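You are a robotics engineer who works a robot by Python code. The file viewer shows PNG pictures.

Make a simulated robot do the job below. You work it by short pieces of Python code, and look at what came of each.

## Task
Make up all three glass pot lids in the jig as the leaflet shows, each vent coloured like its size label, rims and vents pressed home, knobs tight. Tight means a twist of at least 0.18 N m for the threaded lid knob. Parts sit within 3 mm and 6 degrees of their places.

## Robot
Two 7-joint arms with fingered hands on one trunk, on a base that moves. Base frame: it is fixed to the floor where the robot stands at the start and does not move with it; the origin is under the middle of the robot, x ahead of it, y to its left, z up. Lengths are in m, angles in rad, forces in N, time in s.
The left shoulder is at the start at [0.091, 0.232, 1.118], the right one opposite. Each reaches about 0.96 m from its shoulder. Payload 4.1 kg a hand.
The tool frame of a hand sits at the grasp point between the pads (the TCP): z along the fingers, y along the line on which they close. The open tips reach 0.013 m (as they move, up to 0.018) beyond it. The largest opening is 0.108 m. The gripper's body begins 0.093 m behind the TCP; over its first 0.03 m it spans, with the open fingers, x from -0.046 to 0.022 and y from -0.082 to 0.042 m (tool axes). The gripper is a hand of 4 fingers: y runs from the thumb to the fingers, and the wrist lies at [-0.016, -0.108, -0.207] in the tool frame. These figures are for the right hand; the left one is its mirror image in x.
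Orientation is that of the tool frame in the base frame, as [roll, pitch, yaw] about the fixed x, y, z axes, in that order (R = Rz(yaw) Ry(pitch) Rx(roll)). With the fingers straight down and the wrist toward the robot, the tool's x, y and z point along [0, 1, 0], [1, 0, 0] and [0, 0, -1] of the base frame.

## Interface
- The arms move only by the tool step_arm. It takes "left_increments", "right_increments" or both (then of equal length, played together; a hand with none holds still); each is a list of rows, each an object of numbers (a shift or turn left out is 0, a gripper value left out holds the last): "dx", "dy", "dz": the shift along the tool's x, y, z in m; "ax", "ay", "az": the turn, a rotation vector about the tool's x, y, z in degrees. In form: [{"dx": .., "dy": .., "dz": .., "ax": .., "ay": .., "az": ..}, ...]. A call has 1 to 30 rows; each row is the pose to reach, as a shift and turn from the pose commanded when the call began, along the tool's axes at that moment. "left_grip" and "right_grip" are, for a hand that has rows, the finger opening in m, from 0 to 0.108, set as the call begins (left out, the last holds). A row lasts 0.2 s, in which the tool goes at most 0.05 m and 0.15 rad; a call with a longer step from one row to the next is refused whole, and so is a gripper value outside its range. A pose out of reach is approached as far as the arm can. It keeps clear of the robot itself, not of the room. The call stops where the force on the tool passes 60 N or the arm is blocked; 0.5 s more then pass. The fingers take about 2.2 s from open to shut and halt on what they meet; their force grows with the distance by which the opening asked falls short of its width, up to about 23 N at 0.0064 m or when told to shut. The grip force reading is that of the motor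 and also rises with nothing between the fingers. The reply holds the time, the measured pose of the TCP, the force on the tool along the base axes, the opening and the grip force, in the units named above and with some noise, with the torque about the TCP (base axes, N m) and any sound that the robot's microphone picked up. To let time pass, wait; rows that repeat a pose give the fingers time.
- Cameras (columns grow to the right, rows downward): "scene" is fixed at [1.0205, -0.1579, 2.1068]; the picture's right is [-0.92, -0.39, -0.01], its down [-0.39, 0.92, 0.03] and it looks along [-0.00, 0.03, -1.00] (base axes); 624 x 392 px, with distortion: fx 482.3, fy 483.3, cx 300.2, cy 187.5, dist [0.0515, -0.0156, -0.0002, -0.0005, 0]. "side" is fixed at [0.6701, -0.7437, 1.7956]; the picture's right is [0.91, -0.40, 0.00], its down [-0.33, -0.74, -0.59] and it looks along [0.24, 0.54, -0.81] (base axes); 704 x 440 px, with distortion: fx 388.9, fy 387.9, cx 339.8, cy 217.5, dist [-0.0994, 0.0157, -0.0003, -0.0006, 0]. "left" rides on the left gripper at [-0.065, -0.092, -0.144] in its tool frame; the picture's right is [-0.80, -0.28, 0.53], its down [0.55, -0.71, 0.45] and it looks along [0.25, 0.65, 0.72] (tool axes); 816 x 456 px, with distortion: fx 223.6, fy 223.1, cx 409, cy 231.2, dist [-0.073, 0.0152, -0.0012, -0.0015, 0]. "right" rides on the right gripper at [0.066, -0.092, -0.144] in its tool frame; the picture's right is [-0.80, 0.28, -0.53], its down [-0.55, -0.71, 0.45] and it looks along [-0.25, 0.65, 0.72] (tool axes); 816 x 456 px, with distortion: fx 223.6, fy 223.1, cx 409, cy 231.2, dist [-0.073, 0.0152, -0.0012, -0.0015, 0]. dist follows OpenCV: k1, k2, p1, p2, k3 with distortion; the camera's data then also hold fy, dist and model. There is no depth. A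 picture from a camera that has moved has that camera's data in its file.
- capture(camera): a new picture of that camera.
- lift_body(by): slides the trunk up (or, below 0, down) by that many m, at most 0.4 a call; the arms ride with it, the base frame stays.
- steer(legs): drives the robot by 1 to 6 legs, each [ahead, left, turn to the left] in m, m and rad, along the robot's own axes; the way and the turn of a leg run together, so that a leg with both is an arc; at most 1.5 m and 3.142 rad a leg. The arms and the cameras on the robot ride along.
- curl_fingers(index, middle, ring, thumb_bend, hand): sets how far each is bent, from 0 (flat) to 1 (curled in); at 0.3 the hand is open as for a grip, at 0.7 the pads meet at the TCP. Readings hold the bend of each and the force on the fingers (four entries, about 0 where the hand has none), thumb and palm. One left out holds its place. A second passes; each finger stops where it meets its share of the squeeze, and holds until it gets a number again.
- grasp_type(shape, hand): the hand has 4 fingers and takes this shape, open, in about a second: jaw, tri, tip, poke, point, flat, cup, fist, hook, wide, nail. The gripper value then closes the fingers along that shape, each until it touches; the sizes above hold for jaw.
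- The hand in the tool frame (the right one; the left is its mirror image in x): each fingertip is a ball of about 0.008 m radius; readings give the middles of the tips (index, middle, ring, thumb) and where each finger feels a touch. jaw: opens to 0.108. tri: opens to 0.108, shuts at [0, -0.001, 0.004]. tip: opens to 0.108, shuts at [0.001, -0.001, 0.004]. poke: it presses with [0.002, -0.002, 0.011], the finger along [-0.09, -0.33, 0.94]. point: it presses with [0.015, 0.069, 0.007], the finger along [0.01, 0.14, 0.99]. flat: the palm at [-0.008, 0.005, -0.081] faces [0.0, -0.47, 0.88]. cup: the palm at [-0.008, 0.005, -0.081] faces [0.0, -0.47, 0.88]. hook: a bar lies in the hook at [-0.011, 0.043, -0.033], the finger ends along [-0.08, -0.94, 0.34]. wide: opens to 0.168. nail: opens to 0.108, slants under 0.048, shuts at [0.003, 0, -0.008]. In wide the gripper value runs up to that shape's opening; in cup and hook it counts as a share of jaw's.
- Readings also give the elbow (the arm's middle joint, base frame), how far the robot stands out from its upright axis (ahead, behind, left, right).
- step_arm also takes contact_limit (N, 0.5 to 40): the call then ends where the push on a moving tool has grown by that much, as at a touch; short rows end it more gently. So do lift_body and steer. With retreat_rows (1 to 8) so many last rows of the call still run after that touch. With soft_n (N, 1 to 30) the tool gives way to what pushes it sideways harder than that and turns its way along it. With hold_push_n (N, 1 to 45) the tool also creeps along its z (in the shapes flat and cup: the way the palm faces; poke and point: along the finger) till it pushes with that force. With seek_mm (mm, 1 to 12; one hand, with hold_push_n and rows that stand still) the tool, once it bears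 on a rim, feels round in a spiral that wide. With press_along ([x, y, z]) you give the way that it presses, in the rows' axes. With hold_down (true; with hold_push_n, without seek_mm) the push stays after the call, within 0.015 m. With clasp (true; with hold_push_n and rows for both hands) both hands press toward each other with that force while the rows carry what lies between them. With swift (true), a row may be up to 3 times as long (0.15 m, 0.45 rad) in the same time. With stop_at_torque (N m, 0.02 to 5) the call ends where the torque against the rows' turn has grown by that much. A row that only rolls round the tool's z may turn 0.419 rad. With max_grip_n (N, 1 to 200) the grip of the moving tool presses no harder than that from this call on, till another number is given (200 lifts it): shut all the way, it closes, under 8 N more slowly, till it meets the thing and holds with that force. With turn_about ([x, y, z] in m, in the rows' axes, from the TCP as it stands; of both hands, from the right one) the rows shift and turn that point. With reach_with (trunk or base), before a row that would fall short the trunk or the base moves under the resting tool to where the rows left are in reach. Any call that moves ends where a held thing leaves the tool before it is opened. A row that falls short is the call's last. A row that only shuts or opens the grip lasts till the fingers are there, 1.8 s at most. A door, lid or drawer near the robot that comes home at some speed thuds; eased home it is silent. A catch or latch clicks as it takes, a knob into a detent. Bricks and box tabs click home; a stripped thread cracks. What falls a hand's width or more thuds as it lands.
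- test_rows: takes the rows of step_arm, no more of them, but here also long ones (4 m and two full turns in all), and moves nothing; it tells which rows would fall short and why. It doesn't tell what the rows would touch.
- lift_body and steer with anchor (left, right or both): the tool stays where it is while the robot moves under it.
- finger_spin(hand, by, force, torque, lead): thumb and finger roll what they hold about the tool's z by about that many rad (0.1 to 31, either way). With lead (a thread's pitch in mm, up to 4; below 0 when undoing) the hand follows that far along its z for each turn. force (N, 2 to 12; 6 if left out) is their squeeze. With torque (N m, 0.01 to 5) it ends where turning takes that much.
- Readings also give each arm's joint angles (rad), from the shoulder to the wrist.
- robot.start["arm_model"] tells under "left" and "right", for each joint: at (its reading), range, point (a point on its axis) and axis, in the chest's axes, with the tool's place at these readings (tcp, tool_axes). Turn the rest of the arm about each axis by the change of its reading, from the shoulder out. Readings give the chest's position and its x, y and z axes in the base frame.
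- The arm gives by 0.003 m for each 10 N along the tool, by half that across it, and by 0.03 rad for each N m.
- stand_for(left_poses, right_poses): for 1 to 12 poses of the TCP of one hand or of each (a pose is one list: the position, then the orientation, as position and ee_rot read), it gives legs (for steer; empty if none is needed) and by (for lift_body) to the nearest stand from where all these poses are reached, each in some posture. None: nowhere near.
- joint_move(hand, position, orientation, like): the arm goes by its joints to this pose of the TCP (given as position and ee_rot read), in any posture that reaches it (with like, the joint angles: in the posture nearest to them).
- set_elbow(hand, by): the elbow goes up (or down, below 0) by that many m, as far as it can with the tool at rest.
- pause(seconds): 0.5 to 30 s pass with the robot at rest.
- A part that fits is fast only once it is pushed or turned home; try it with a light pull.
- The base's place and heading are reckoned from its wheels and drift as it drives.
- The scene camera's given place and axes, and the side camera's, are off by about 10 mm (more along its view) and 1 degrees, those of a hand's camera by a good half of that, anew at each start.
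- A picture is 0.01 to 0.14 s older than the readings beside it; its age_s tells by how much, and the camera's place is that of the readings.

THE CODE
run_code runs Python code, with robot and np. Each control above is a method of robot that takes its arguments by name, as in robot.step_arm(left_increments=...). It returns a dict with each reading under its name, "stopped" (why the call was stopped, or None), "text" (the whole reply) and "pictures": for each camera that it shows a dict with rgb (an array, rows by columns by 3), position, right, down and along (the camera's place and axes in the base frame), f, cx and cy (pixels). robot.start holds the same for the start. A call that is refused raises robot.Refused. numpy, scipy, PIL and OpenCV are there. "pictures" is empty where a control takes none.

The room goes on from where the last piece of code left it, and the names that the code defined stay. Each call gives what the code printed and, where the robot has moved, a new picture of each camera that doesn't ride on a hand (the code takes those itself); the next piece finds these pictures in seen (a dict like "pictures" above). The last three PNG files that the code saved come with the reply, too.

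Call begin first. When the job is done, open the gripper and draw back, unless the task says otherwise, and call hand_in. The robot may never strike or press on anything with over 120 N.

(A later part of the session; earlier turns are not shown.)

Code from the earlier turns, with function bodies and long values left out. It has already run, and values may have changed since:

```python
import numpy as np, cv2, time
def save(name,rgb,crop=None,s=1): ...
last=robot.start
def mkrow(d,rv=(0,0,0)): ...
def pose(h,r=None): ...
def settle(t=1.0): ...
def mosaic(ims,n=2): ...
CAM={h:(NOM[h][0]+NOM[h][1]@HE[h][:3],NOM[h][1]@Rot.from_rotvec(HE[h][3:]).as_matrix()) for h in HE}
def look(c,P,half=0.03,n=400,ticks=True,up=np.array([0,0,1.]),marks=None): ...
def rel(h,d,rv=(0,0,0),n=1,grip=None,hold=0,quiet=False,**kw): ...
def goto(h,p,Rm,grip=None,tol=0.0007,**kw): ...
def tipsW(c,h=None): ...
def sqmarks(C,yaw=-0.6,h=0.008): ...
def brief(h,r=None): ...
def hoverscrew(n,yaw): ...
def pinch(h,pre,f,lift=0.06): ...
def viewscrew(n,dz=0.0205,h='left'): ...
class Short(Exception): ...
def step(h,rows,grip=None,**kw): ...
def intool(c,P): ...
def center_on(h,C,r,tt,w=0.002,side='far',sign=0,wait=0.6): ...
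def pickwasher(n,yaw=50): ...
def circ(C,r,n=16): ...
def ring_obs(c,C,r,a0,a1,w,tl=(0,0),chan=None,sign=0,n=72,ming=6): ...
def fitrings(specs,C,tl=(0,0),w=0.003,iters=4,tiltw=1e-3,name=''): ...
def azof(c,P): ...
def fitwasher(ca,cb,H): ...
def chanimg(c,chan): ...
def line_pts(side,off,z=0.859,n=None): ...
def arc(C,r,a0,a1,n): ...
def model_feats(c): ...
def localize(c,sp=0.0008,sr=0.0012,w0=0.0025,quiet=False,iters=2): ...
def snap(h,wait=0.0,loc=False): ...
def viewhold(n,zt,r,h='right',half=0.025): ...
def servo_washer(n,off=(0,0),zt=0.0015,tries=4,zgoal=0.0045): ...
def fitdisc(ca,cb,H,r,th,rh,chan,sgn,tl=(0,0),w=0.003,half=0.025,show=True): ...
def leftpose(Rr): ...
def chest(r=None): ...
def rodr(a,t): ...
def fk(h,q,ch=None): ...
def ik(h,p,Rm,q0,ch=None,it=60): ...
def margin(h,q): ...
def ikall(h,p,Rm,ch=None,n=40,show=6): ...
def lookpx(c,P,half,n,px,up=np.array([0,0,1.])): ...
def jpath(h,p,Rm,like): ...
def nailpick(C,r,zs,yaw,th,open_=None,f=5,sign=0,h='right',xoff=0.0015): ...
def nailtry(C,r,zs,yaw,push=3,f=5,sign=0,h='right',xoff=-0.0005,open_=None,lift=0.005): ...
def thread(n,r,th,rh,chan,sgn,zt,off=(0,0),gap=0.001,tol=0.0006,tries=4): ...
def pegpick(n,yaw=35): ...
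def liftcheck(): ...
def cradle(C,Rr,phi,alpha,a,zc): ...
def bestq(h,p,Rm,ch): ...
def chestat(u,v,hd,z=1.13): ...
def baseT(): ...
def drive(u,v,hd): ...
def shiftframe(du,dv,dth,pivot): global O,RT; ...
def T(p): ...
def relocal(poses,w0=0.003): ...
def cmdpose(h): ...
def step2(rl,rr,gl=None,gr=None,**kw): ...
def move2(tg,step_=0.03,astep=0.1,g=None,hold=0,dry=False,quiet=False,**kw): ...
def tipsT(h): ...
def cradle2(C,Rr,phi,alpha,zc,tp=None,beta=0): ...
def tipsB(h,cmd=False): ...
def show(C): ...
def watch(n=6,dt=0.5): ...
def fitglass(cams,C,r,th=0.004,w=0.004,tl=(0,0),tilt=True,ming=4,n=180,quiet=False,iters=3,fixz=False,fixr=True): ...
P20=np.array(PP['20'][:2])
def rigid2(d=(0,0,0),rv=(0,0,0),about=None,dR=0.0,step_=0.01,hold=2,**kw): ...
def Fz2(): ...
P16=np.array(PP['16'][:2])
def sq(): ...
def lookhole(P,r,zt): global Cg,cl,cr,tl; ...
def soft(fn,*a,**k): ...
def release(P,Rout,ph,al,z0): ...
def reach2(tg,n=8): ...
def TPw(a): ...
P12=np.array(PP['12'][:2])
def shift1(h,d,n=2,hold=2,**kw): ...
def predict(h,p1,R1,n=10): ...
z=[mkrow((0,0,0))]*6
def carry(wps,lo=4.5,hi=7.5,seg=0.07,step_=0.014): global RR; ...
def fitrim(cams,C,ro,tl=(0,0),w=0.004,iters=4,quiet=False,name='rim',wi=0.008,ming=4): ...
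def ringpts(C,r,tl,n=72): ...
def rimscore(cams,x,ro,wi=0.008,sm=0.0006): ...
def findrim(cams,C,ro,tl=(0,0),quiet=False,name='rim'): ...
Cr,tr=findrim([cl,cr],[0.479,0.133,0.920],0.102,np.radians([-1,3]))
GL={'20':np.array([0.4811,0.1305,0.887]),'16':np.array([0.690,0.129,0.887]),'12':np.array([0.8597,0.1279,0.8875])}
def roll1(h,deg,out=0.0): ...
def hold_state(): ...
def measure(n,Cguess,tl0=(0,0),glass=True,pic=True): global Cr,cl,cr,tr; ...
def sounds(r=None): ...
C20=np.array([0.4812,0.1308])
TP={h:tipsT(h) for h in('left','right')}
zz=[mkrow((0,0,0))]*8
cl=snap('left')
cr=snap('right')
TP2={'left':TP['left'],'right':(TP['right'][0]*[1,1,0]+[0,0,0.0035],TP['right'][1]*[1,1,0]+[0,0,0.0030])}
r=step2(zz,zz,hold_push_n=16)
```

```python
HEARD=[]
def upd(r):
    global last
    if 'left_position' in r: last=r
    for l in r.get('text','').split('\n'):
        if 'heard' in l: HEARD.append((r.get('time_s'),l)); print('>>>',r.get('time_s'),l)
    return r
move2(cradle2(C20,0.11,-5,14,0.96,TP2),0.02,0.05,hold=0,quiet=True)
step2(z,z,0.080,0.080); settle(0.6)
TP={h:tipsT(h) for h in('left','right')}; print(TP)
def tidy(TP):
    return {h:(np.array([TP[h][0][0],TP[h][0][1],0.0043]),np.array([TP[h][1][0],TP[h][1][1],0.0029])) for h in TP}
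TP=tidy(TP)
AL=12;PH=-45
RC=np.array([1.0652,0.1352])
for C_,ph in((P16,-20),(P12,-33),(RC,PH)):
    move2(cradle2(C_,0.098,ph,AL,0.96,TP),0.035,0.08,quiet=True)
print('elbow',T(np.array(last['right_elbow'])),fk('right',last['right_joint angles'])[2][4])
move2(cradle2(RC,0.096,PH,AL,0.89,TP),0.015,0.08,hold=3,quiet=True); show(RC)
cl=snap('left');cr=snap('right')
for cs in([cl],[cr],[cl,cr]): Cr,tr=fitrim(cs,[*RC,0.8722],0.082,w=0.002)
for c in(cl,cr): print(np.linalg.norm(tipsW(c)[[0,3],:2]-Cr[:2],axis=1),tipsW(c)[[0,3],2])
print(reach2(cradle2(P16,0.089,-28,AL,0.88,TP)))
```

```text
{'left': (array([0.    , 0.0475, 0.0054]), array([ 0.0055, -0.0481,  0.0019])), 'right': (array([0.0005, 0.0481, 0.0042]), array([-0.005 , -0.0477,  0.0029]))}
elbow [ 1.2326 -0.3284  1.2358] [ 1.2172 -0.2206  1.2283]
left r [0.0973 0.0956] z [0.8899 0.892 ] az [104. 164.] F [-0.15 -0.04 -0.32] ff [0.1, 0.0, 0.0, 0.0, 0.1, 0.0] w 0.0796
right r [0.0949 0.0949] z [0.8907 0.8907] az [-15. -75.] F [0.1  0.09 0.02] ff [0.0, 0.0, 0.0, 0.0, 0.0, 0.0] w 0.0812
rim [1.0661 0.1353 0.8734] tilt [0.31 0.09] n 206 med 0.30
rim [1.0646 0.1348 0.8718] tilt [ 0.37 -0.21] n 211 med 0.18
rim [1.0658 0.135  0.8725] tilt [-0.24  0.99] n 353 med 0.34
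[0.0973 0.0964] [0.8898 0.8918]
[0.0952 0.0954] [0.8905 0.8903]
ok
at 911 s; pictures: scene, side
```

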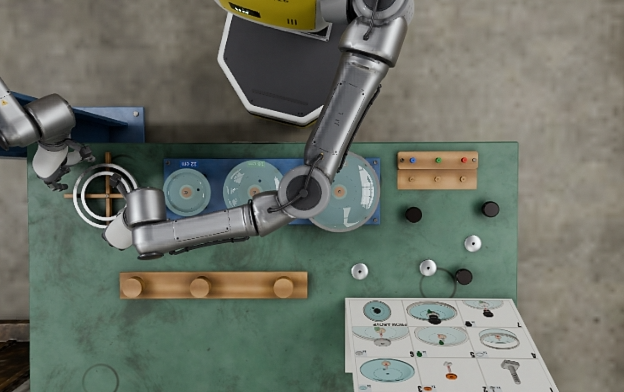

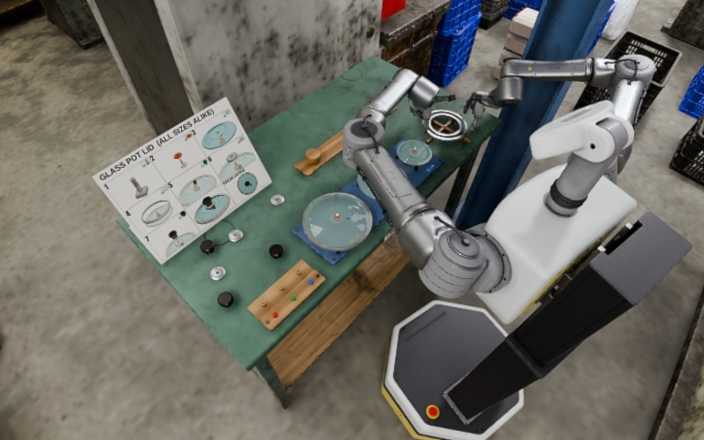

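```python
GC=np.array([1.0653,0.1351]); ZC=0.8665
move2(cradle2(GC,0.0935,PH,AL,ZC,TP),0.005,0.05,hold=2,contact_limit=2.5,quiet=True); show(GC)
for RR in (0.0895,0.0880,0.0870,0.0860,0.0850,0.084):
    soft(move2,cradle2(GC,RR,PH,AL,ZC,TP),0.001,0.05,hold=2,quiet=True); print('RR',round(RR,4),end=' '); hold_state()
    if sq()>5.0: break
show(GC)
soft(move2,cradle2(GC,RR,PH,AL,ZC+0.005,TP),0.002,0.05,hold=2,quiet=True); hold_state()
settle(1.0); hold_state()
cl=snap('left');cr=snap('right')
save('a.png',mosaic([look(cl,[*GC,0.875],0.11,600),look(cr,[*GC,0.875],0.11,600)]))
Cr,tr=findrim([cl,cr],[*GC,0.877],0.082); show(GC)
```

```text
left r [0.0943 0.0942] z [0.865  0.8673] az [104. 165.] F [-0.06 -0.09  0.01] ff [0.1, 0.0, 0.1, 0.0, 0.0, 0.0] w 0.0796
right r [0.0937 0.0939] z [0.8673 0.8672] az [-14. -76.] F [ 0.02 -0.25 -0.19] ff [0.0, 0.0, 0.0, 0.1, 0.0, 0.0] w 0.0812
RR 0.0895 sq 1.4 Fz 0.0 [[0.2, 1.2], [0.4, 1.1]] [[None, 5.3], [5.1, 4.1]] 0.0843 0.081
RR 0.088 sq 7.8 Fz 0.8 [[1.8, 4.4], [3.0, 4.3]] [[4.4, 3.8], [5.7, 3.6]] 0.0667 0.0812
left r [0.0874 0.0869] z [0.8665 0.8669] az [107. 162.] F [-5.42  5.28  0.05] ff [1.8, 0.0, 0.1, 0.0, 4.4, 0.1] w 0.0667
right r [0.091  0.0897] z [0.8648 0.8657] az [-13. -77.] F [ 5.61 -5.73  0.79] ff [3.0, 0.1, 0.0, 0.0, 4.3, 0.0] w 0.0812
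sq 7.5 Fz 0.1 [[1.5, 4.9], [3.3, 5.3]] [[5.2, 3.9], [4.4, 4.0]] 0.0698 0.0769
sq 7.2 Fz -0.3 [[1.6, 4.8], [2.0, 4.4]] [[5.4, 4.5], [5.3, 3.5]] 0.0698 0.0761
rim [1.0663 0.1342 0.8772] tilt [0.7 0. ] n 391 med 0.35
left r [0.089  0.0883] z [0.8706 0.8701] az [107. 165.] F [-5.21  5.1  -0.19] ff [1.6, 0.0, 0.0, 0.0, 4.8, 0.1] w 0.0698
right r [0.0895 0.0889] z [0.871 0.872] az [-14. -76.] F [ 5.3  -4.81 -0.15] ff [2.0, 0.0, 0.0, 0.0, 4.4, 0.1] w 0.0761
at 918 s; pictures: scene, side, a.png
```

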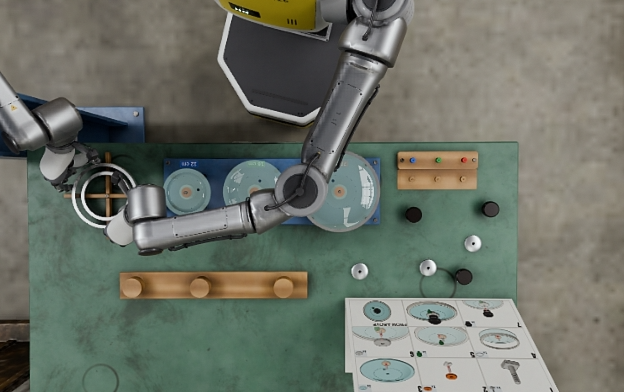

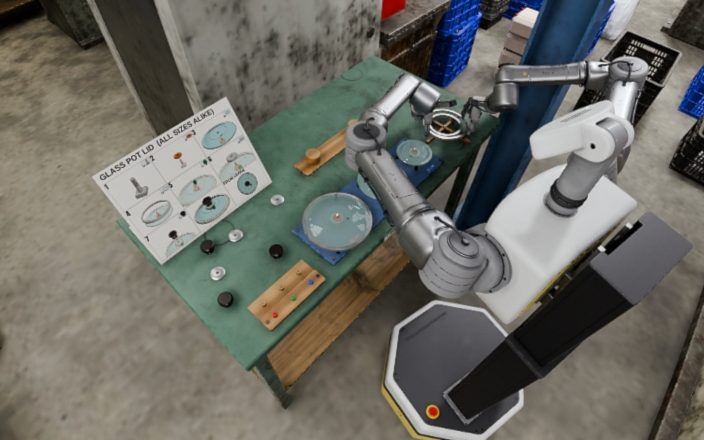

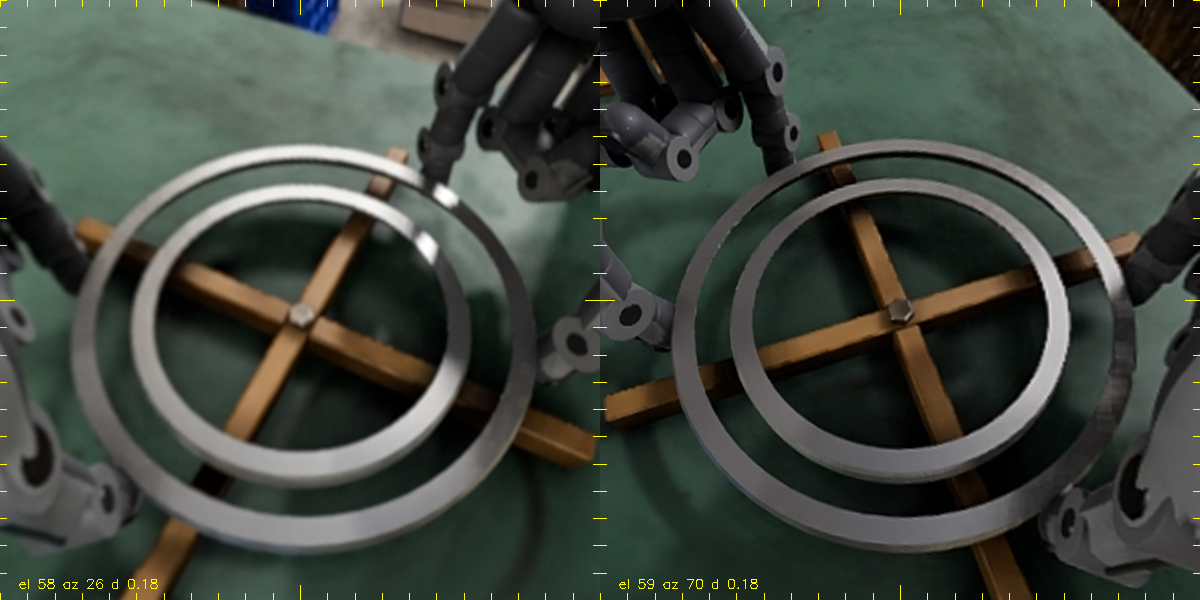

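```python
RR=0.0872
carry([(GC,PH,ZC+0.005),(GC,PH,0.935),(P12,-36,0.935),(P16,-28,0.935),(GL['16'][:2],-28,0.900)],lo=6,hi=11)
PH=-28
ds=measure('16',GL['16']+[0,0,0.0195]); show(P16)
```

```text
1.065 0.135 RR 0.0872 sq 9.2 [[2.1, 6.4], [2.7, 5.8]] [[4.6, 4.4], [4.5, 4.0]] 0.0703 0.0771
0.997 0.133 RR 0.0872 sq 9.3 [[2.1, 6.2], [2.6, 5.9]] [[5.1, 4.4], [5.8, 3.2]] 0.0707 0.0777
0.928 0.130 RR 0.0872 sq 7.1 [[2.4, 3.9], [2.3, 3.9]] [[4.9, 4.8], [5.2, 4.2]] 0.0711 0.0779
0.860 0.128 RR 0.0872 sq 6.4 [[3.0, 3.5], [2.3, 4.0]] [[5.0, 4.1], [4.9, 3.1]] 0.0716 0.0779
0.803 0.128 RR 0.0872 sq 7.4 [[2.9, 4.4], [2.6, 4.8]] [[4.8, 3.9], [5.1, 3.1]] 0.0716 0.0783
0.747 0.129 RR 0.0872 sq 7.5 [[2.5, 5.2], [3.2, 5.0]] [[4.7, 3.9], [3.4, 2.2]] 0.072 0.0783
0.690 0.130 RR 0.0872 sq 6.9 [[3.2, 4.0], [2.3, 5.1]] [[4.8, 3.4], [5.3, 3.3]] 0.072 0.0784
0.690 0.129 RR 0.0872 sq 4.9 [[2.1, 3.1], [2.3, 2.9]] [[5.0, 3.6], [5.5, 4.2]] 0.072 0.0784
loc left dp [-0.4  0.5 -0.3] dr [0.03 0.07 0.02] n 141 inl 63
loc right dp [-0.   0.   0.6] dr [0.05 0.05 0.02] n 124 inl 64
rim [0.6892 0.1292 0.9063] tilt [-0.23 -0.35] n 410 med 0.24
left rim [0.6893 0.1292 0.9066] [-0.19 -0.27] glass [0.6896 0.1296 0.887 ] d [-0.3 -0.4 19.6]
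right rim [0.6892 0.1293 0.9059] [-0.02 -0.27] glass [0.6898 0.1297 0.887 ] d [-0.6 -0.4 18.9]
left r [0.0866 0.0893] z [0.9022 0.9013] az [ 123. -176.] F [-4.25  2.42 -0.49] ff [2.1, 0.0, 0.0, 0.0, 3.1, 0.0] w 0.072
right r [0.0878 0.0891] z [0.9007 0.901 ] az [  3. -62.] F [ 4.38 -2.1  -0.72] ff [2.3, 0.0, 0.1, 0.1, 2.9, 0.0] w 0.0784
at 931 s; pictures: scene, side, a.png
```

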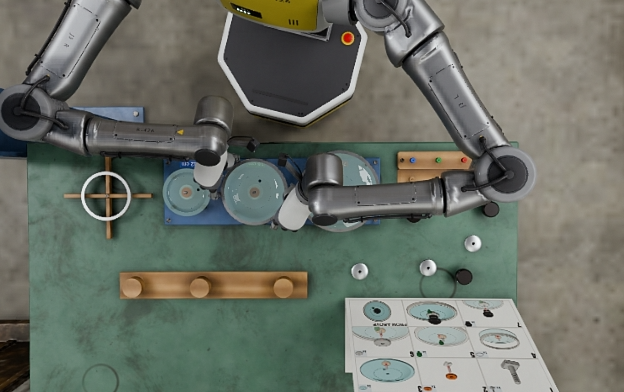

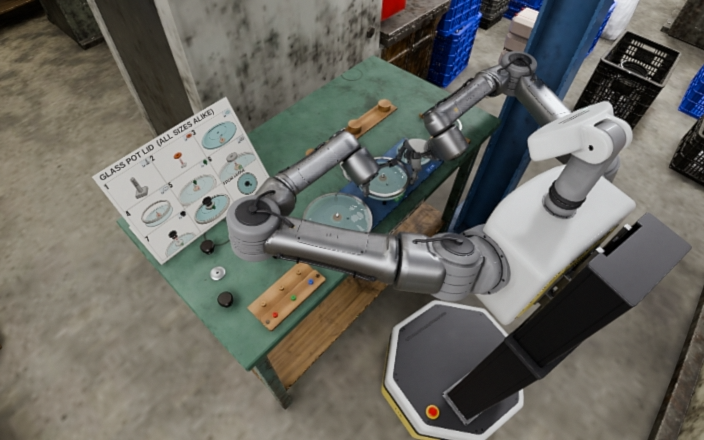

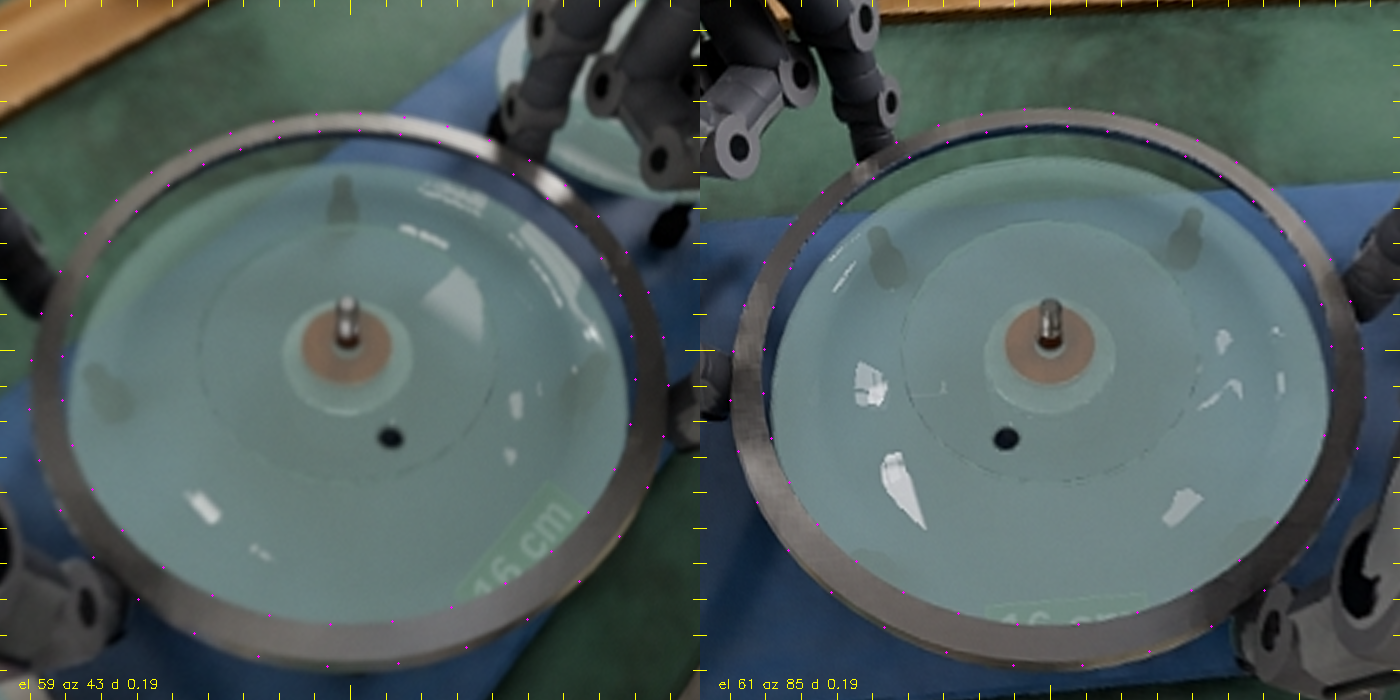

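```python
soft(rigid2,(0.0004,0.0004,-0.008),(0.1,0.3,0),about=Cr,dR=-0.0003,step_=0.003,hold=3); hold_state()
ds=measure('16',GL['16']+[0,0,0.0113],pic=False)
d=ds.mean(0)
if np.hypot(*d[:2])<1.6e-3:
    soft(rigid2,(-0.6*d[0],-0.6*d[1],-0.003),step_=0.002,hold=3); hold_state()
    for i in range(7):
        if Fz2()>1.5: break
        soft(rigid2,(0,0,-0.0015),step_=0.002,hold=3); hold_state(); print(last['left_mean force'][2],last['right_mean force'][2])
ds=measure('16',[*Cr[:2],(tipsB('right')[[0,3],2].mean()+tipsB('left')[[0,3],2].mean())/2+0.005],glass=False); show(P16)
```

```text
sq 7.5 Fz -0.5 [[2.7, 5.1], [3.4, 4.4]] [[4.9, 4.6], [5.7, 3.1]] 0.0723 0.0785
loc left dp [-0.8 -0.1  0.3] dr [ 0.02  0.01 -0.01] n 140 inl 52
loc right dp [-0.1  0.6  0. ] dr [0.05 0.01 0.02] n 123 inl 49
rim [0.6895 0.1299 0.8986] tilt [0.3 0.5] n 412 med 0.27
left rim [0.6894 0.1301 0.8987] [0.31 0.31] glass [0.6903 0.1302 0.887 ] d [-0.9 -0.1 11.7]
right rim [0.6895 0.1299 0.8985] [0.46 0.59] glass [0.6899 0.1297 0.887 ] d [-0.4  0.1 11.5]
sq 8.4 Fz 0.3 [[3.1, 5.4], [3.2, 5.6]] [[5.3, 4.2], [4.9, 1.9]] 0.0724 0.0785
sq 8.1 Fz -0.2 [[2.7, 6.1], [3.7, 5.6]] [[5.1, 4.1], [5.5, 2.5]] 0.0724 0.0785
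0.05 -0.27
sq 7.1 Fz -0.1 [[2.4, 4.9], [3.0, 4.8]] [[4.6, 3.8], [5.3, 2.0]] 0.0724 0.0785
0.12 -0.24
sq 7.9 Fz -0.5 [[2.2, 5.8], [3.8, 5.0]] [[4.6, 3.4], [5.8, 1.8]] 0.0726 0.0785
-0.07 -0.44
sq 8.0 Fz -0.5 [[2.6, 5.9], [3.7, 5.3]] [[4.8, 4.0], [5.1, 2.6]] 0.0726 0.0785
-0.08 -0.4
sq 7.7 Fz -0.3 [[2.5, 5.6], [3.5, 5.1]] [[4.8, 4.4], [5.7, 1.9]] 0.0726 0.0785
-0.04 -0.31
sq 7.2 Fz 1.5 [[2.8, 4.4], [2.9, 4.8]] [[4.6, 4.2], [5.2, 3.7]] 0.0726 0.0783
-0.3 1.84
loc left dp [-0.2 -0.2  0.4] dr [ 0.03  0.04 -0.01] n 121 inl 54
loc right dp [0.1 0.1 0.3] dr [ 0.04  0.02 -0.05] n 111 inl 51
rim [0.6899 0.1302 0.8867] tilt [0.4  0.01] n 414 med 0.25
left rim [0.6899 0.1302 0.8864] [ 0.34 -0.29] glass [0.69  0.129 0.887] d [-0.1  1.2 -0.6]
right rim [0.6899 0.1302 0.8867] [0.39 0.14] glass [0.69  0.129 0.887] d [-0.1  1.2 -0.3]
left r [0.0886 0.0892] z [0.8818 0.8818] az [ 122. -177.] F [-6.06  3.47 -0.3 ] ff [2.8, 0.0, 0.0, 0.0, 4.4, 0.0] w 0.0726
right r [0.0887 0.0872] z [0.8801 0.88  ] az [  4. -61.] F [ 6.35 -3.82  1.84] ff [2.9, 0.1, 0.0, 0.0, 4.8, 0.0] w 0.0783
at 939 s; pictures: scene, side, a.png
```

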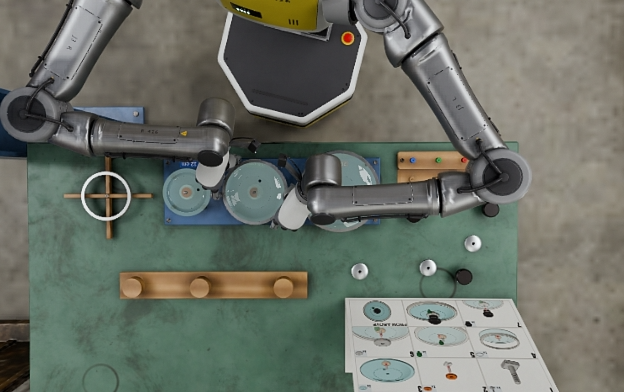

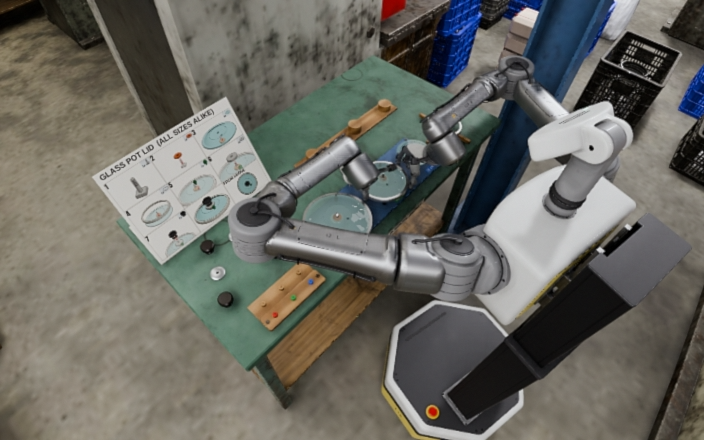

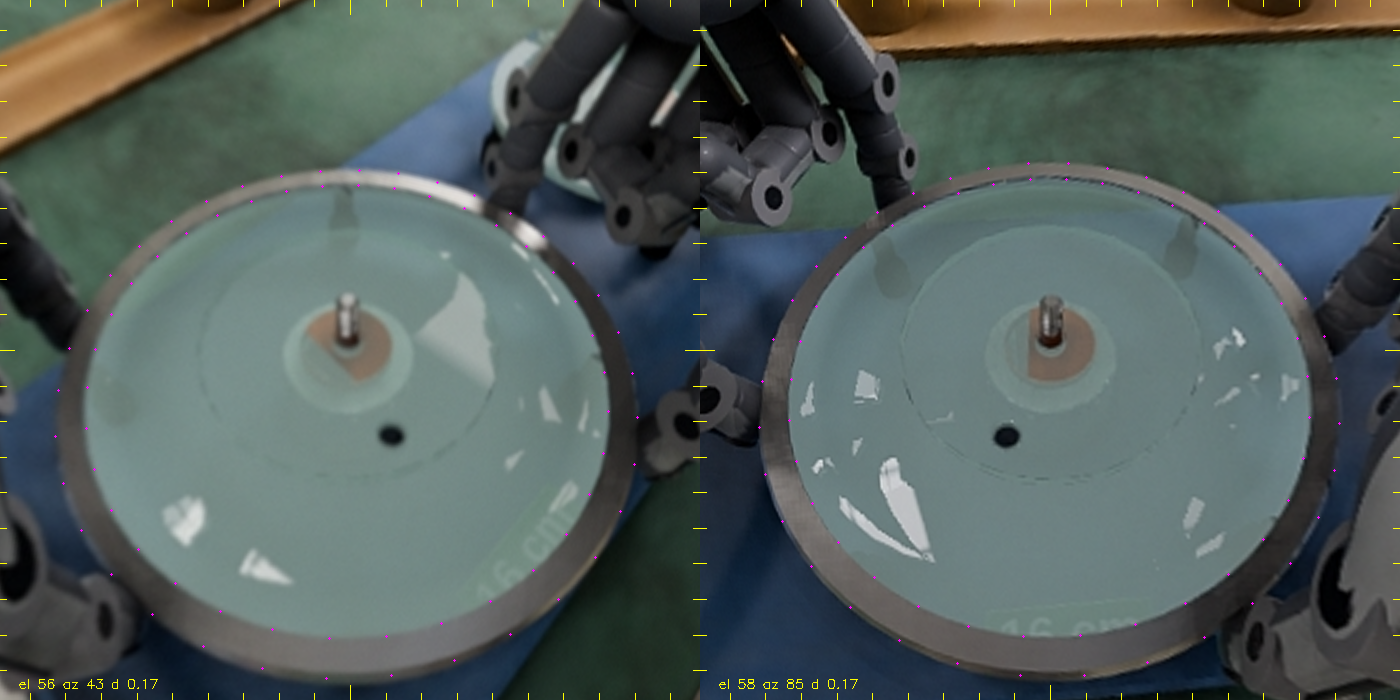

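```python
C16=np.array([0.6899,0.1300])
for i in range(3):
    r=soft(move2,cradle2(C16,0.0935,PH,AL,0.8825,TP),0.002,0.03,hold=2,quiet=True)
    if r is not None: break
show(C16)
move2(cradle2(C16,0.095,PH,AL,0.905,TP),0.006,0.05,hold=1,quiet=True)
ds=measure('16',[*C16,0.887],glass=False,pic=False)
def pressrim(C,r,ph,al=8,forces=(8,16)):
    global TP
    TP=tidy({h:tipsT(h) for h in('left','right')})
    move2(cradle2(C,r,ph,al,0.904,TP),0.005,0.05,hold=3,quiet=True); show(C)
    move2(cradle2(C,r,ph,al,0.893,TP),0.002,0.05,hold=0,contact_limit=2,quiet=True); show(C)
    for f in forces:
        r_=step2(zz,zz,hold_push_n=f); print(f,r_['stopped']); show(C)
    for i in range(2):
        if soft(move2,cradle2(C,r,ph,al,0.906,TP),0.004,0.05,hold=0,quiet=True) is not None: break
pressrim(Cr[:2],0.0785,-20)
move2(cradle2(C16,0.098,-20,14,0.92,TP),0.01,0.05,hold=2,quiet=True)
ds=measure('16',[*C16,0.887],glass=False)
```

```text
left t 940.7 p [0.6202 0.1686 0.8873] ori [  0.03 -11.8  -24.48] F [-0.8  0.  -0.6] T [-0.03  0.   -0.02] w 0.0789 gf 0.1 stop stopped in row 6 (left hand): the held thing left the tool; the commanded pose is now the measured one
right t 940.7 p [0.7576 0.0937 0.8869] ori [ -0.03  12.03 -31.47] F [ 0.1  0.5 -0.2] T [-0.04  0.03 -0.01] w 0.0796 gf 0.0 stop stopped in row 6 (left hand): the held thing left the tool; the commanded pose is now the measured one
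(released)
left r [0.0932 0.0927] z [0.8829 0.883 ] az [ 121. -177.] F [ 0.19 -0.03  0.13] ff [0.0, 0.0, 0.0, 0.1, 0.0, 0.1] w 0.0789
right r [0.0937 0.0927] z [0.8837 0.8837] az [  3. -58.] F [-0.06  0.07 -0.21] ff [0.1, 0.0, 0.0, 0.0, 0.1, 0.1] w 0.0796
loc left dp [-0.1  0.2  0.4] dr [0.03 0.02 0.01] n 145 inl 66
loc right dp [0.1 0.7 0.3] dr [0.04 0.02 0.04] n 139 inl 78
rim [0.6903 0.1306 0.8867] tilt [ 0.1  -0.07] n 412 med 0.21
left rim [0.6902 0.1305 0.887 ] [0.13 0.05] glass [0.69  0.129 0.887] d [0.2 1.5 0. ]
right rim [0.6904 0.1307 0.8863] [0.32 0.18] glass [0.69  0.129 0.887] d [ 0.4  1.7 -0.7]
left t 945.0 p [0.6356 0.1529 0.9086] ori [  0.44  -8.65 -16.91] F [ 0.2 -0.3 -0.7] T [-0.02 -0.05 -0.05] w 0.0789 gf 0.1 stop stopped in row 7 (left hand): the force on the tool passed its limit at 73 N (the readings are from after the  stops so far: 1, the hardest at 73 N
right t 945.0 p [0.7489 0.1083 0.9093] ori [  0.61   8.14 -23.22] F [ 0.3  0.3 -0.7] T [0.   0.03 0.08] w 0.0796 gf 0.1 stop stopped in row 7 (left hand): the force on the tool passed its limit at 73 N (the readings are from after the  stops so far: 1, the hardest at 73 N
Traceback (most recent call last):
  File "code157", line 17, in <module>
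    pressrim(Cr[:2],0.0785,-20)
    ~~~~~~~~^^^^^^^^^^^^^^^^^^^
  File "code157", line 11, in pressrim
    move2(cradle2(C,r,ph,al,0.904,TP),0.005,0.05,hold=3,quiet=True); show(C)
    ~~~~~^^^^^^^^^^^^^^^^^^^^^^^^^^^^^^^^^^^^^^^^^^^^^^^^^^^^^^^^^^
  File "code95", line 27, in move2
    r=step2(rows['left'],rows['right'],g,g,**kw)
  File "code95", line 15, in step2
    if r['stopped'] and 'contact_limit' not in kw: brief('left');brief('right');raise Short(r['stopped'])
                                                                                ^^^^^^^^^^^^^^^^^^^^^^^^^
Short: stopped in row 7 (left hand): the force on the tool passed its limit at 73 N (the readings are from after the stop); the commanded pose is now the measured one
at 945 s; hardest force stop 73 N; pictures: scene, side
```

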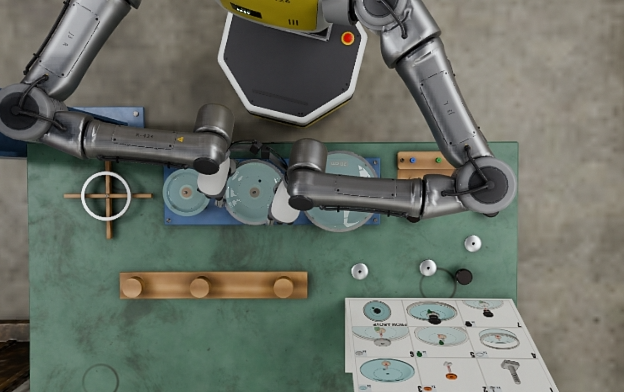

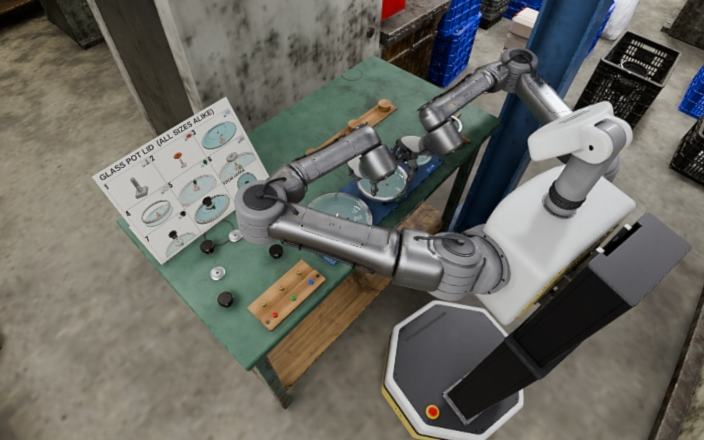

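```python
print(last['text'][-900:])
def camgap(tg):
    c={h:tg[h][0]+tg[h][1]@CAM[h][0] for h in tg}
    return np.linalg.norm(c['left']-c['right'])
print('gap now',camgap({h:pose(h) for h in('left','right')}))
show(C16)
_move2=move2
def move2(tg,*a,**k):
    g=camgap(tg); g0=camgap({h:pose(h) for h in tg})
    if g<0.058 and g<g0: raise Short('cameras too close %.3f'%g)
    return _move2(tg,*a,**k)
move2(cradle2(C16,0.098,-20,16,0.92,TP),0.006,0.04,hold=2,quiet=True)
print('gap now',camgap({h:pose(h) for h in('left','right')}))
ds=measure('16',[*C16,0.887],glass=False)
save('b.png',np.vstack([cl['rgb'],cr['rgb']]))
```

```text
3, 0.95, 0.4]
right_finger forces: [0.0, 0.0, 0.0, 0.0, 0.1, 0.0]
right_fingertips: [[0.0005, 0.0479, 0.0038], [-0.0094, -0.0038, -0.0505], [-0.0274, -0.0082, -0.0605], [-0.0049, -0.0464, 0.0027]]
right_joint angles: [1.504, 0.717, -1.319, 2.124, -2.213, 1.574, -1.216]
right_elbow: [1.5444, -0.0611, 1.1769]
left joints allow a turn about the tool's z of: [0.698, -0.524]
right joints allow a turn about the tool's z of: [0.698, -1.222]
trunk travel left (down, up): [-0.642, 0.298]
robot x, y, heading: [1.2582, -0.5572, 1.718]
stands out: [0.587, 0.289, 0.557, 0.421]
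chest position: [1.2565, -0.558, 1.1338]
chest axes: [[-0.1479, 0.989, -0.0044], [-0.989, -0.1479, -0.0006], [-0.0012, 0.0042, 1.0]]
stops so far: 1, the hardest at 73 N
stopped in row 7 (left hand): the force on the tool passed its limit at 73 N (the readings are from after the stop); the commanded pose is now the measured one
gap now 0.02431561198111403
left r [0.0787 0.0757] z [0.9053 0.905 ] az [ 120. -164.] F [-10.48   2.97  -0.09] ff [0.0, 0.1, 0.0, 0.0, 0.0, 0.0] w 0.0789
right r [0.0803 0.0798] z [0.9061 0.9054] az [ 16. -56.] F [10.   -2.52  0.03] ff [0.0, 0.0, 0.0, 0.0, 0.1, 0.0] w 0.0796
gap now 0.1134843711365656
loc left dp [-0.1  0.4 -0. ] dr [-0.01  0.   -0.02] n 174 inl 70
loc right dp [-0.2 -0.6  0.1] dr [0.   0.02 0.08] n 151 inl 78
rim [0.6903 0.1306 0.8867] tilt [ 0.3  -0.12] n 402 med 0.22
left rim [0.6902 0.1307 0.8872] [ 0.2  -0.07] glass [0.69  0.129 0.887] d [0.2 1.7 0.2]
right rim [0.6905 0.1307 0.8863] [0.45 0.28] glass [0.69  0.129 0.887] d [ 0.5  1.7 -0.7]
at 947 s; pictures: scene, side, a.png, b.png
```

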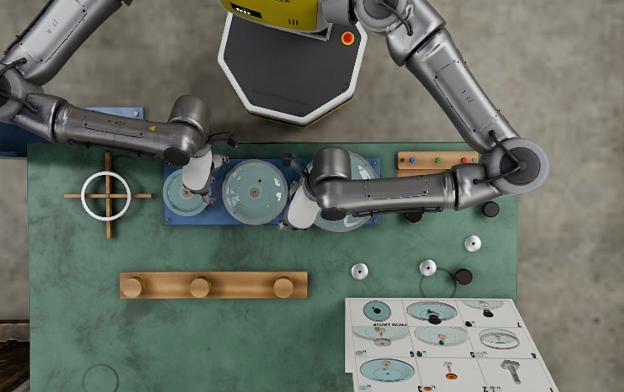

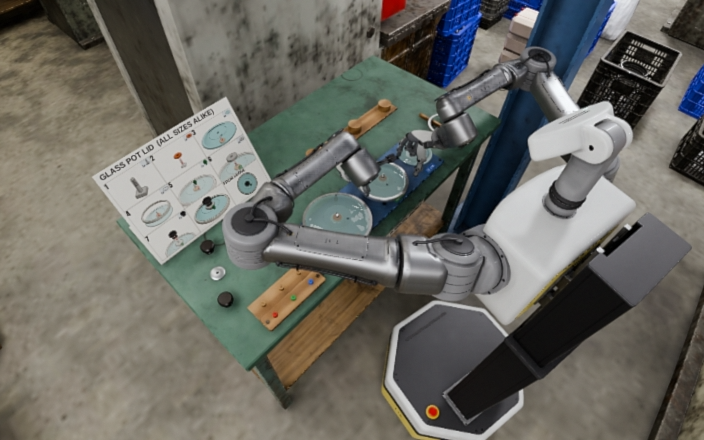

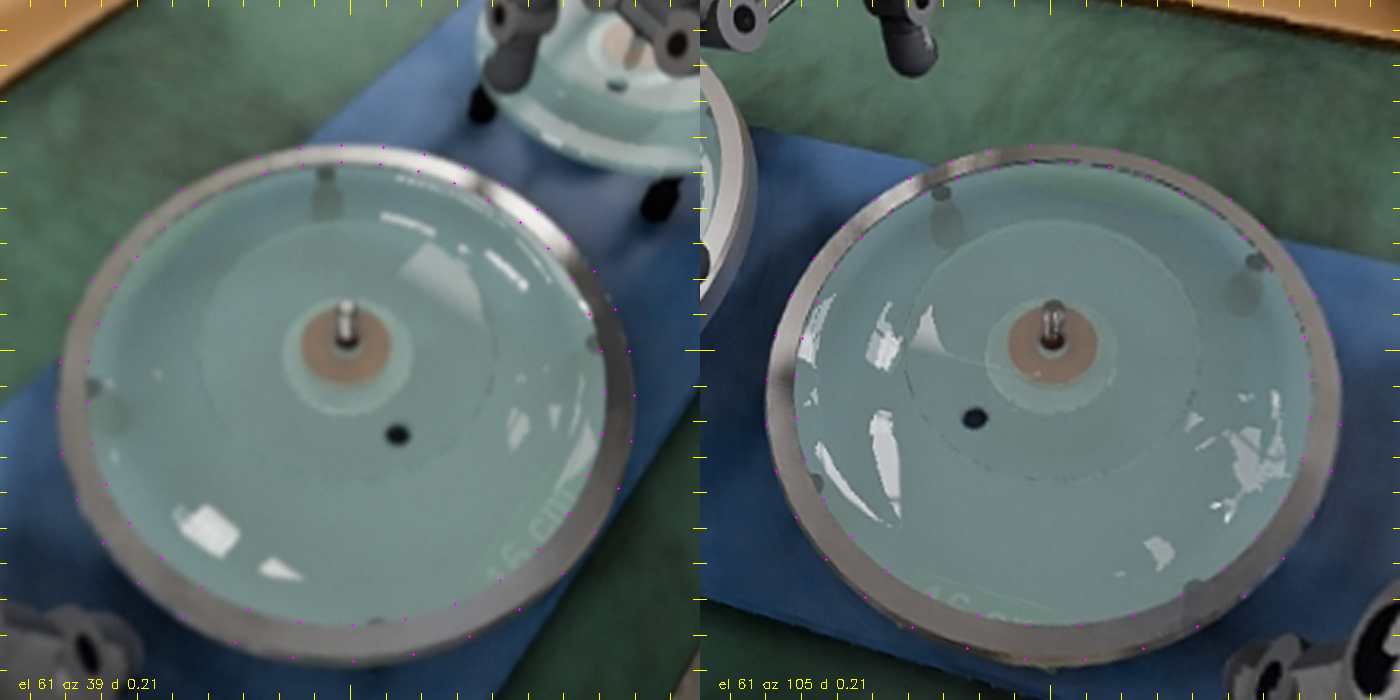

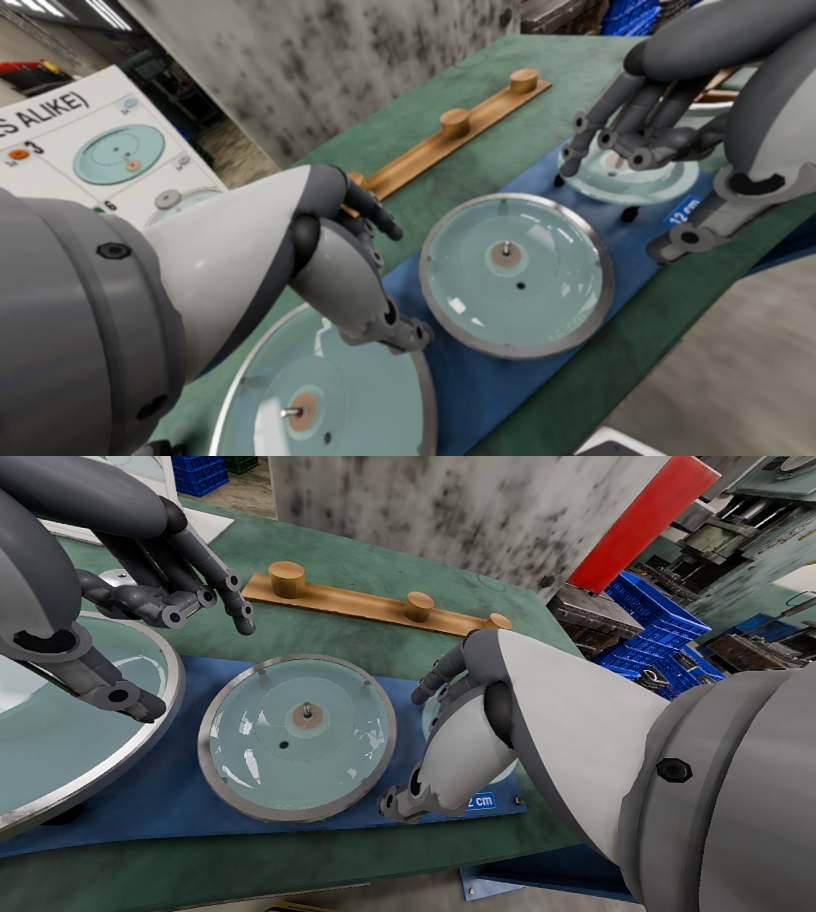

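```python
def pressrim(C,r,ph,al,fmax=13):
    global TP
    TP=tidy({h:tipsT(h) for h in('left','right')})
    tg=cradle2(C,r,ph,al,0.904,TP); print('camgap',camgap(tg))
    move2(tg,0.004,0.03,hold=3,quiet=True,contact_limit=4); show(C)
    z0=0.899
    while z0>0.886:
        soft(move2,cradle2(C,r,ph,al,z0,TP),0.001,0.05,hold=2,quiet=True)
        fz=[last[h+'_mean force'][2] for h in('left','right')]; print('z %.4f'%z0,fz,[[last[h+'_finger forces'][q] for q in(0,4)] for h in('left','right')])
        if sum(fz)>2*fmax or max(fz)>fmax+6: break
        z0-=0.0015
    show(C)
    for i in range(2):
        if soft(move2,cradle2(C,r,ph,al,0.906,TP),0.004,0.05,hold=0,quiet=True) is not None: break
C16=np.array([0.6903,0.1305])
pressrim(C16,0.0790,-20,17)
move2(cradle2(C16,0.098,-20,16,0.92,TP),0.01,0.05,hold=2,quiet=True)
ds=measure('16',[*C16,0.887],glass=False)
```

```text
camgap 0.07274556652795328
left r [0.0782 0.0792] z [0.9048 0.9044] az [ 123. -163.] F [0.33 0.03 0.13] ff [0.0, 0.0, 0.1, 0.0, 0.0, 0.0] w 0.0789
right r [0.0796 0.0797] z [0.904  0.9041] az [ 16. -56.] F [0.12 0.13 0.2 ] ff [0.0, 0.0, 0.1, 0.1, 0.0, 0.1] w 0.0796
z 0.8990 [0.3, 0.58] [[0.1, 0.0], [0.0, 0.0]]
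z 0.8975 [0.11, 0.03] [[0.0, 0.0], [0.0, 0.2]]
>>> 952.4 heard: snap
z 0.8960 [1.97, 2.11] [[0.1, 1.9], [0.6, 2.1]]
z 0.8945 [6.64, 7.39] [[0.7, 5.9], [3.5, 4.0]]
z 0.8930 [9.04, 11.27] [[1.8, 6.7], [5.1, 6.1]]
z 0.8915 [11.72, 14.0] [[2.7, 8.8], [5.6, 8.3]]
z 0.8900 [16.67, 15.33] [[4.9, 11.5], [5.1, 9.9]]
left r [0.0788 0.0794] z [0.898  0.8987] az [ 124. -162.] F [-2.3   1.1  16.67] ff [4.9, 0.0, 0.0, 0.1, 11.5, 0.0] w 0.0827
right r [0.0785 0.0804] z [0.8968 0.8977] az [ 16. -58.] F [-0.17  0.15 15.33] ff [5.1, 0.1, 0.0, 0.0, 9.9, 0.0] w 0.0801
loc left dp [-0.2 -0.   0.6] dr [0.02 0.02 0.03] n 170 inl 97
loc right dp [0.1 0.6 0.3] dr [ 0.03 -0.01  0.01] n 146 inl 84
rim [0.6901 0.1302 0.8869] tilt [ 0.04 -0.06] n 406 med 0.22
left rim [0.6903 0.1301 0.8871] [0.29 0.1 ] glass [0.69  0.129 0.887] d [0.3 1.1 0.1]
right rim [0.6902 0.1303 0.8862] [0.39 0.37] glass [0.69  0.129 0.887] d [ 0.2  1.3 -0.8]
at 960 s; pictures: scene, side, a.png
```

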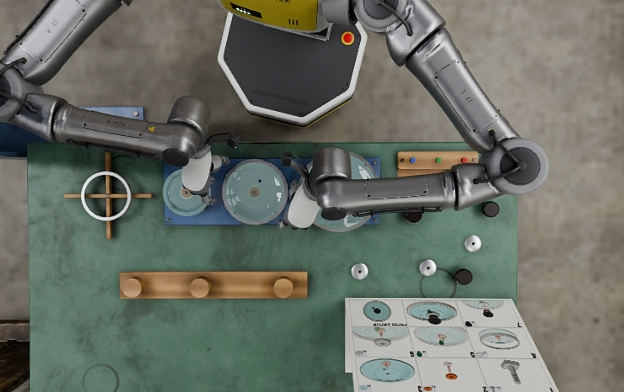

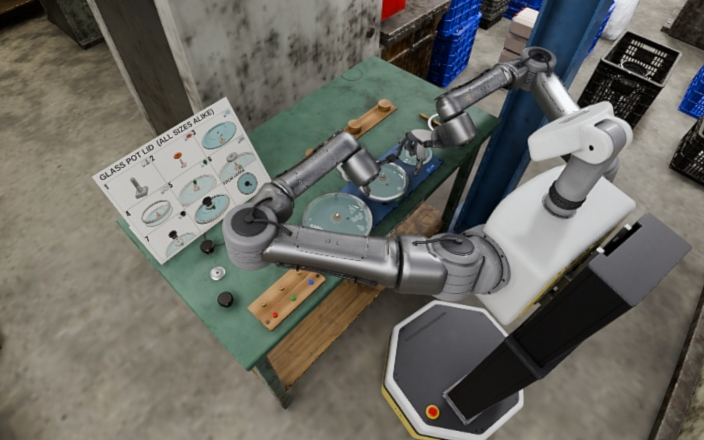

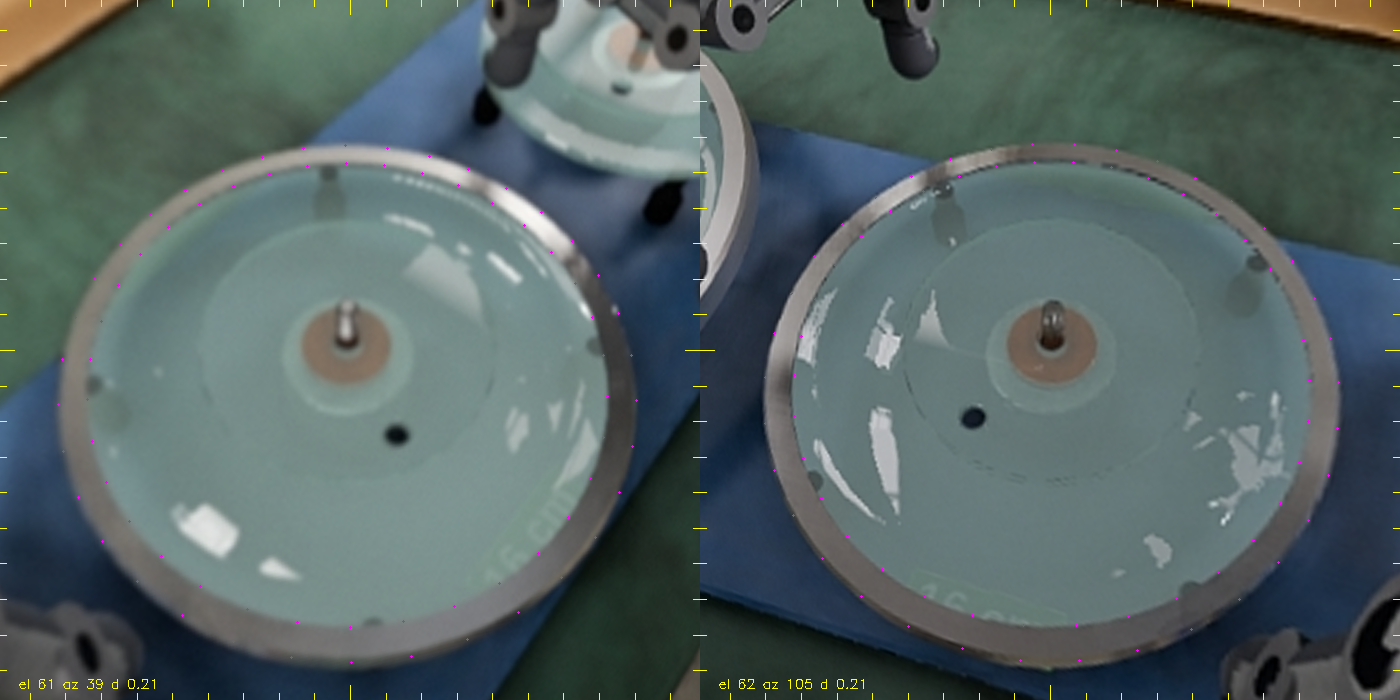

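```python
move2(cradle2(C16,0.098,-20,16,0.96,TP),0.02,0.05,hold=0,quiet=True)
step2(z,z,0.052,0.052); settle(0.6)
TP=tidy({h:tipsT(h) for h in('left','right')}); print(TP)
AL=18;PH=-45
for C_,ph in((P12,-33),(RC,PH)):
    tg=cradle2(C_,0.082,ph,AL,0.96,TP); print(camgap(tg))
    move2(tg,0.035,0.08,quiet=True)
print('elbow',T(np.array(last['right_elbow'])),fk('right',last['right_joint angles'])[2][4])
move2(cradle2(RC,0.076,PH,AL,0.89,TP),0.015,0.08,hold=3,quiet=True); show(RC)
cl=snap('left');cr=snap('right')
for cs in([cl],[cr],[cl,cr]): Cr,tr=fitrim(cs,[*RC,0.8722],0.062,w=0.002)
for c in(cl,cr): print(np.linalg.norm(tipsW(c)[[0,3],:2]-Cr[:2],axis=1),tipsW(c)[[0,3],2])
print(reach2(cradle2(P12,0.068,-42,AL,0.88,TP)),camgap(cradle2(P12,0.066,-42,AL,0.88,TP)))
save('a.png',mosaic([look(cl,[*RC,0.875],0.11,600),look(cr,[*RC,0.875],0.11,600)]))
```

```text
{'left': (array([0.0003, 0.0333, 0.0043]), array([ 0.0026, -0.0341,  0.0029])), 'right': (array([-0.0004,  0.0332,  0.0043]), array([-0.0032, -0.0348,  0.0029]))}
0.10560735355720827
0.10560735355720832
elbow [ 1.2351 -0.345   1.2307] [ 1.2244 -0.2354  1.2232]
left r [0.0761 0.0759] z [0.8935 0.8927] az [109. 161.] F [ 0.01 -0.05  0.13] ff [0.1, 0.0, 0.0, 0.1, 0.0, 0.0] w 0.0514
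right r [0.0774 0.0778] z [0.8882 0.8878] az [-19. -71.] F [ 0.08  0.17 -0.05] ff [0.1, 0.1, 0.0, 0.1, 0.0, 0.1] w 0.0517
rim [1.0658 0.1349 0.8725] tilt [ 0.14 -0.08] n 199 med 0.26
rim [1.0649 0.1348 0.8716] tilt [ 0.19 -0.24] n 200 med 0.15
rim [1.0653 0.1346 0.8723] tilt [-0.19  0.09] n 388 med 0.30
[0.0776 0.0768] [0.8936 0.8928]
[0.0775 0.0777] [0.8891 0.8887]
ok 0.06967837287097875
at 971 s; pictures: scene, side, a.png
```

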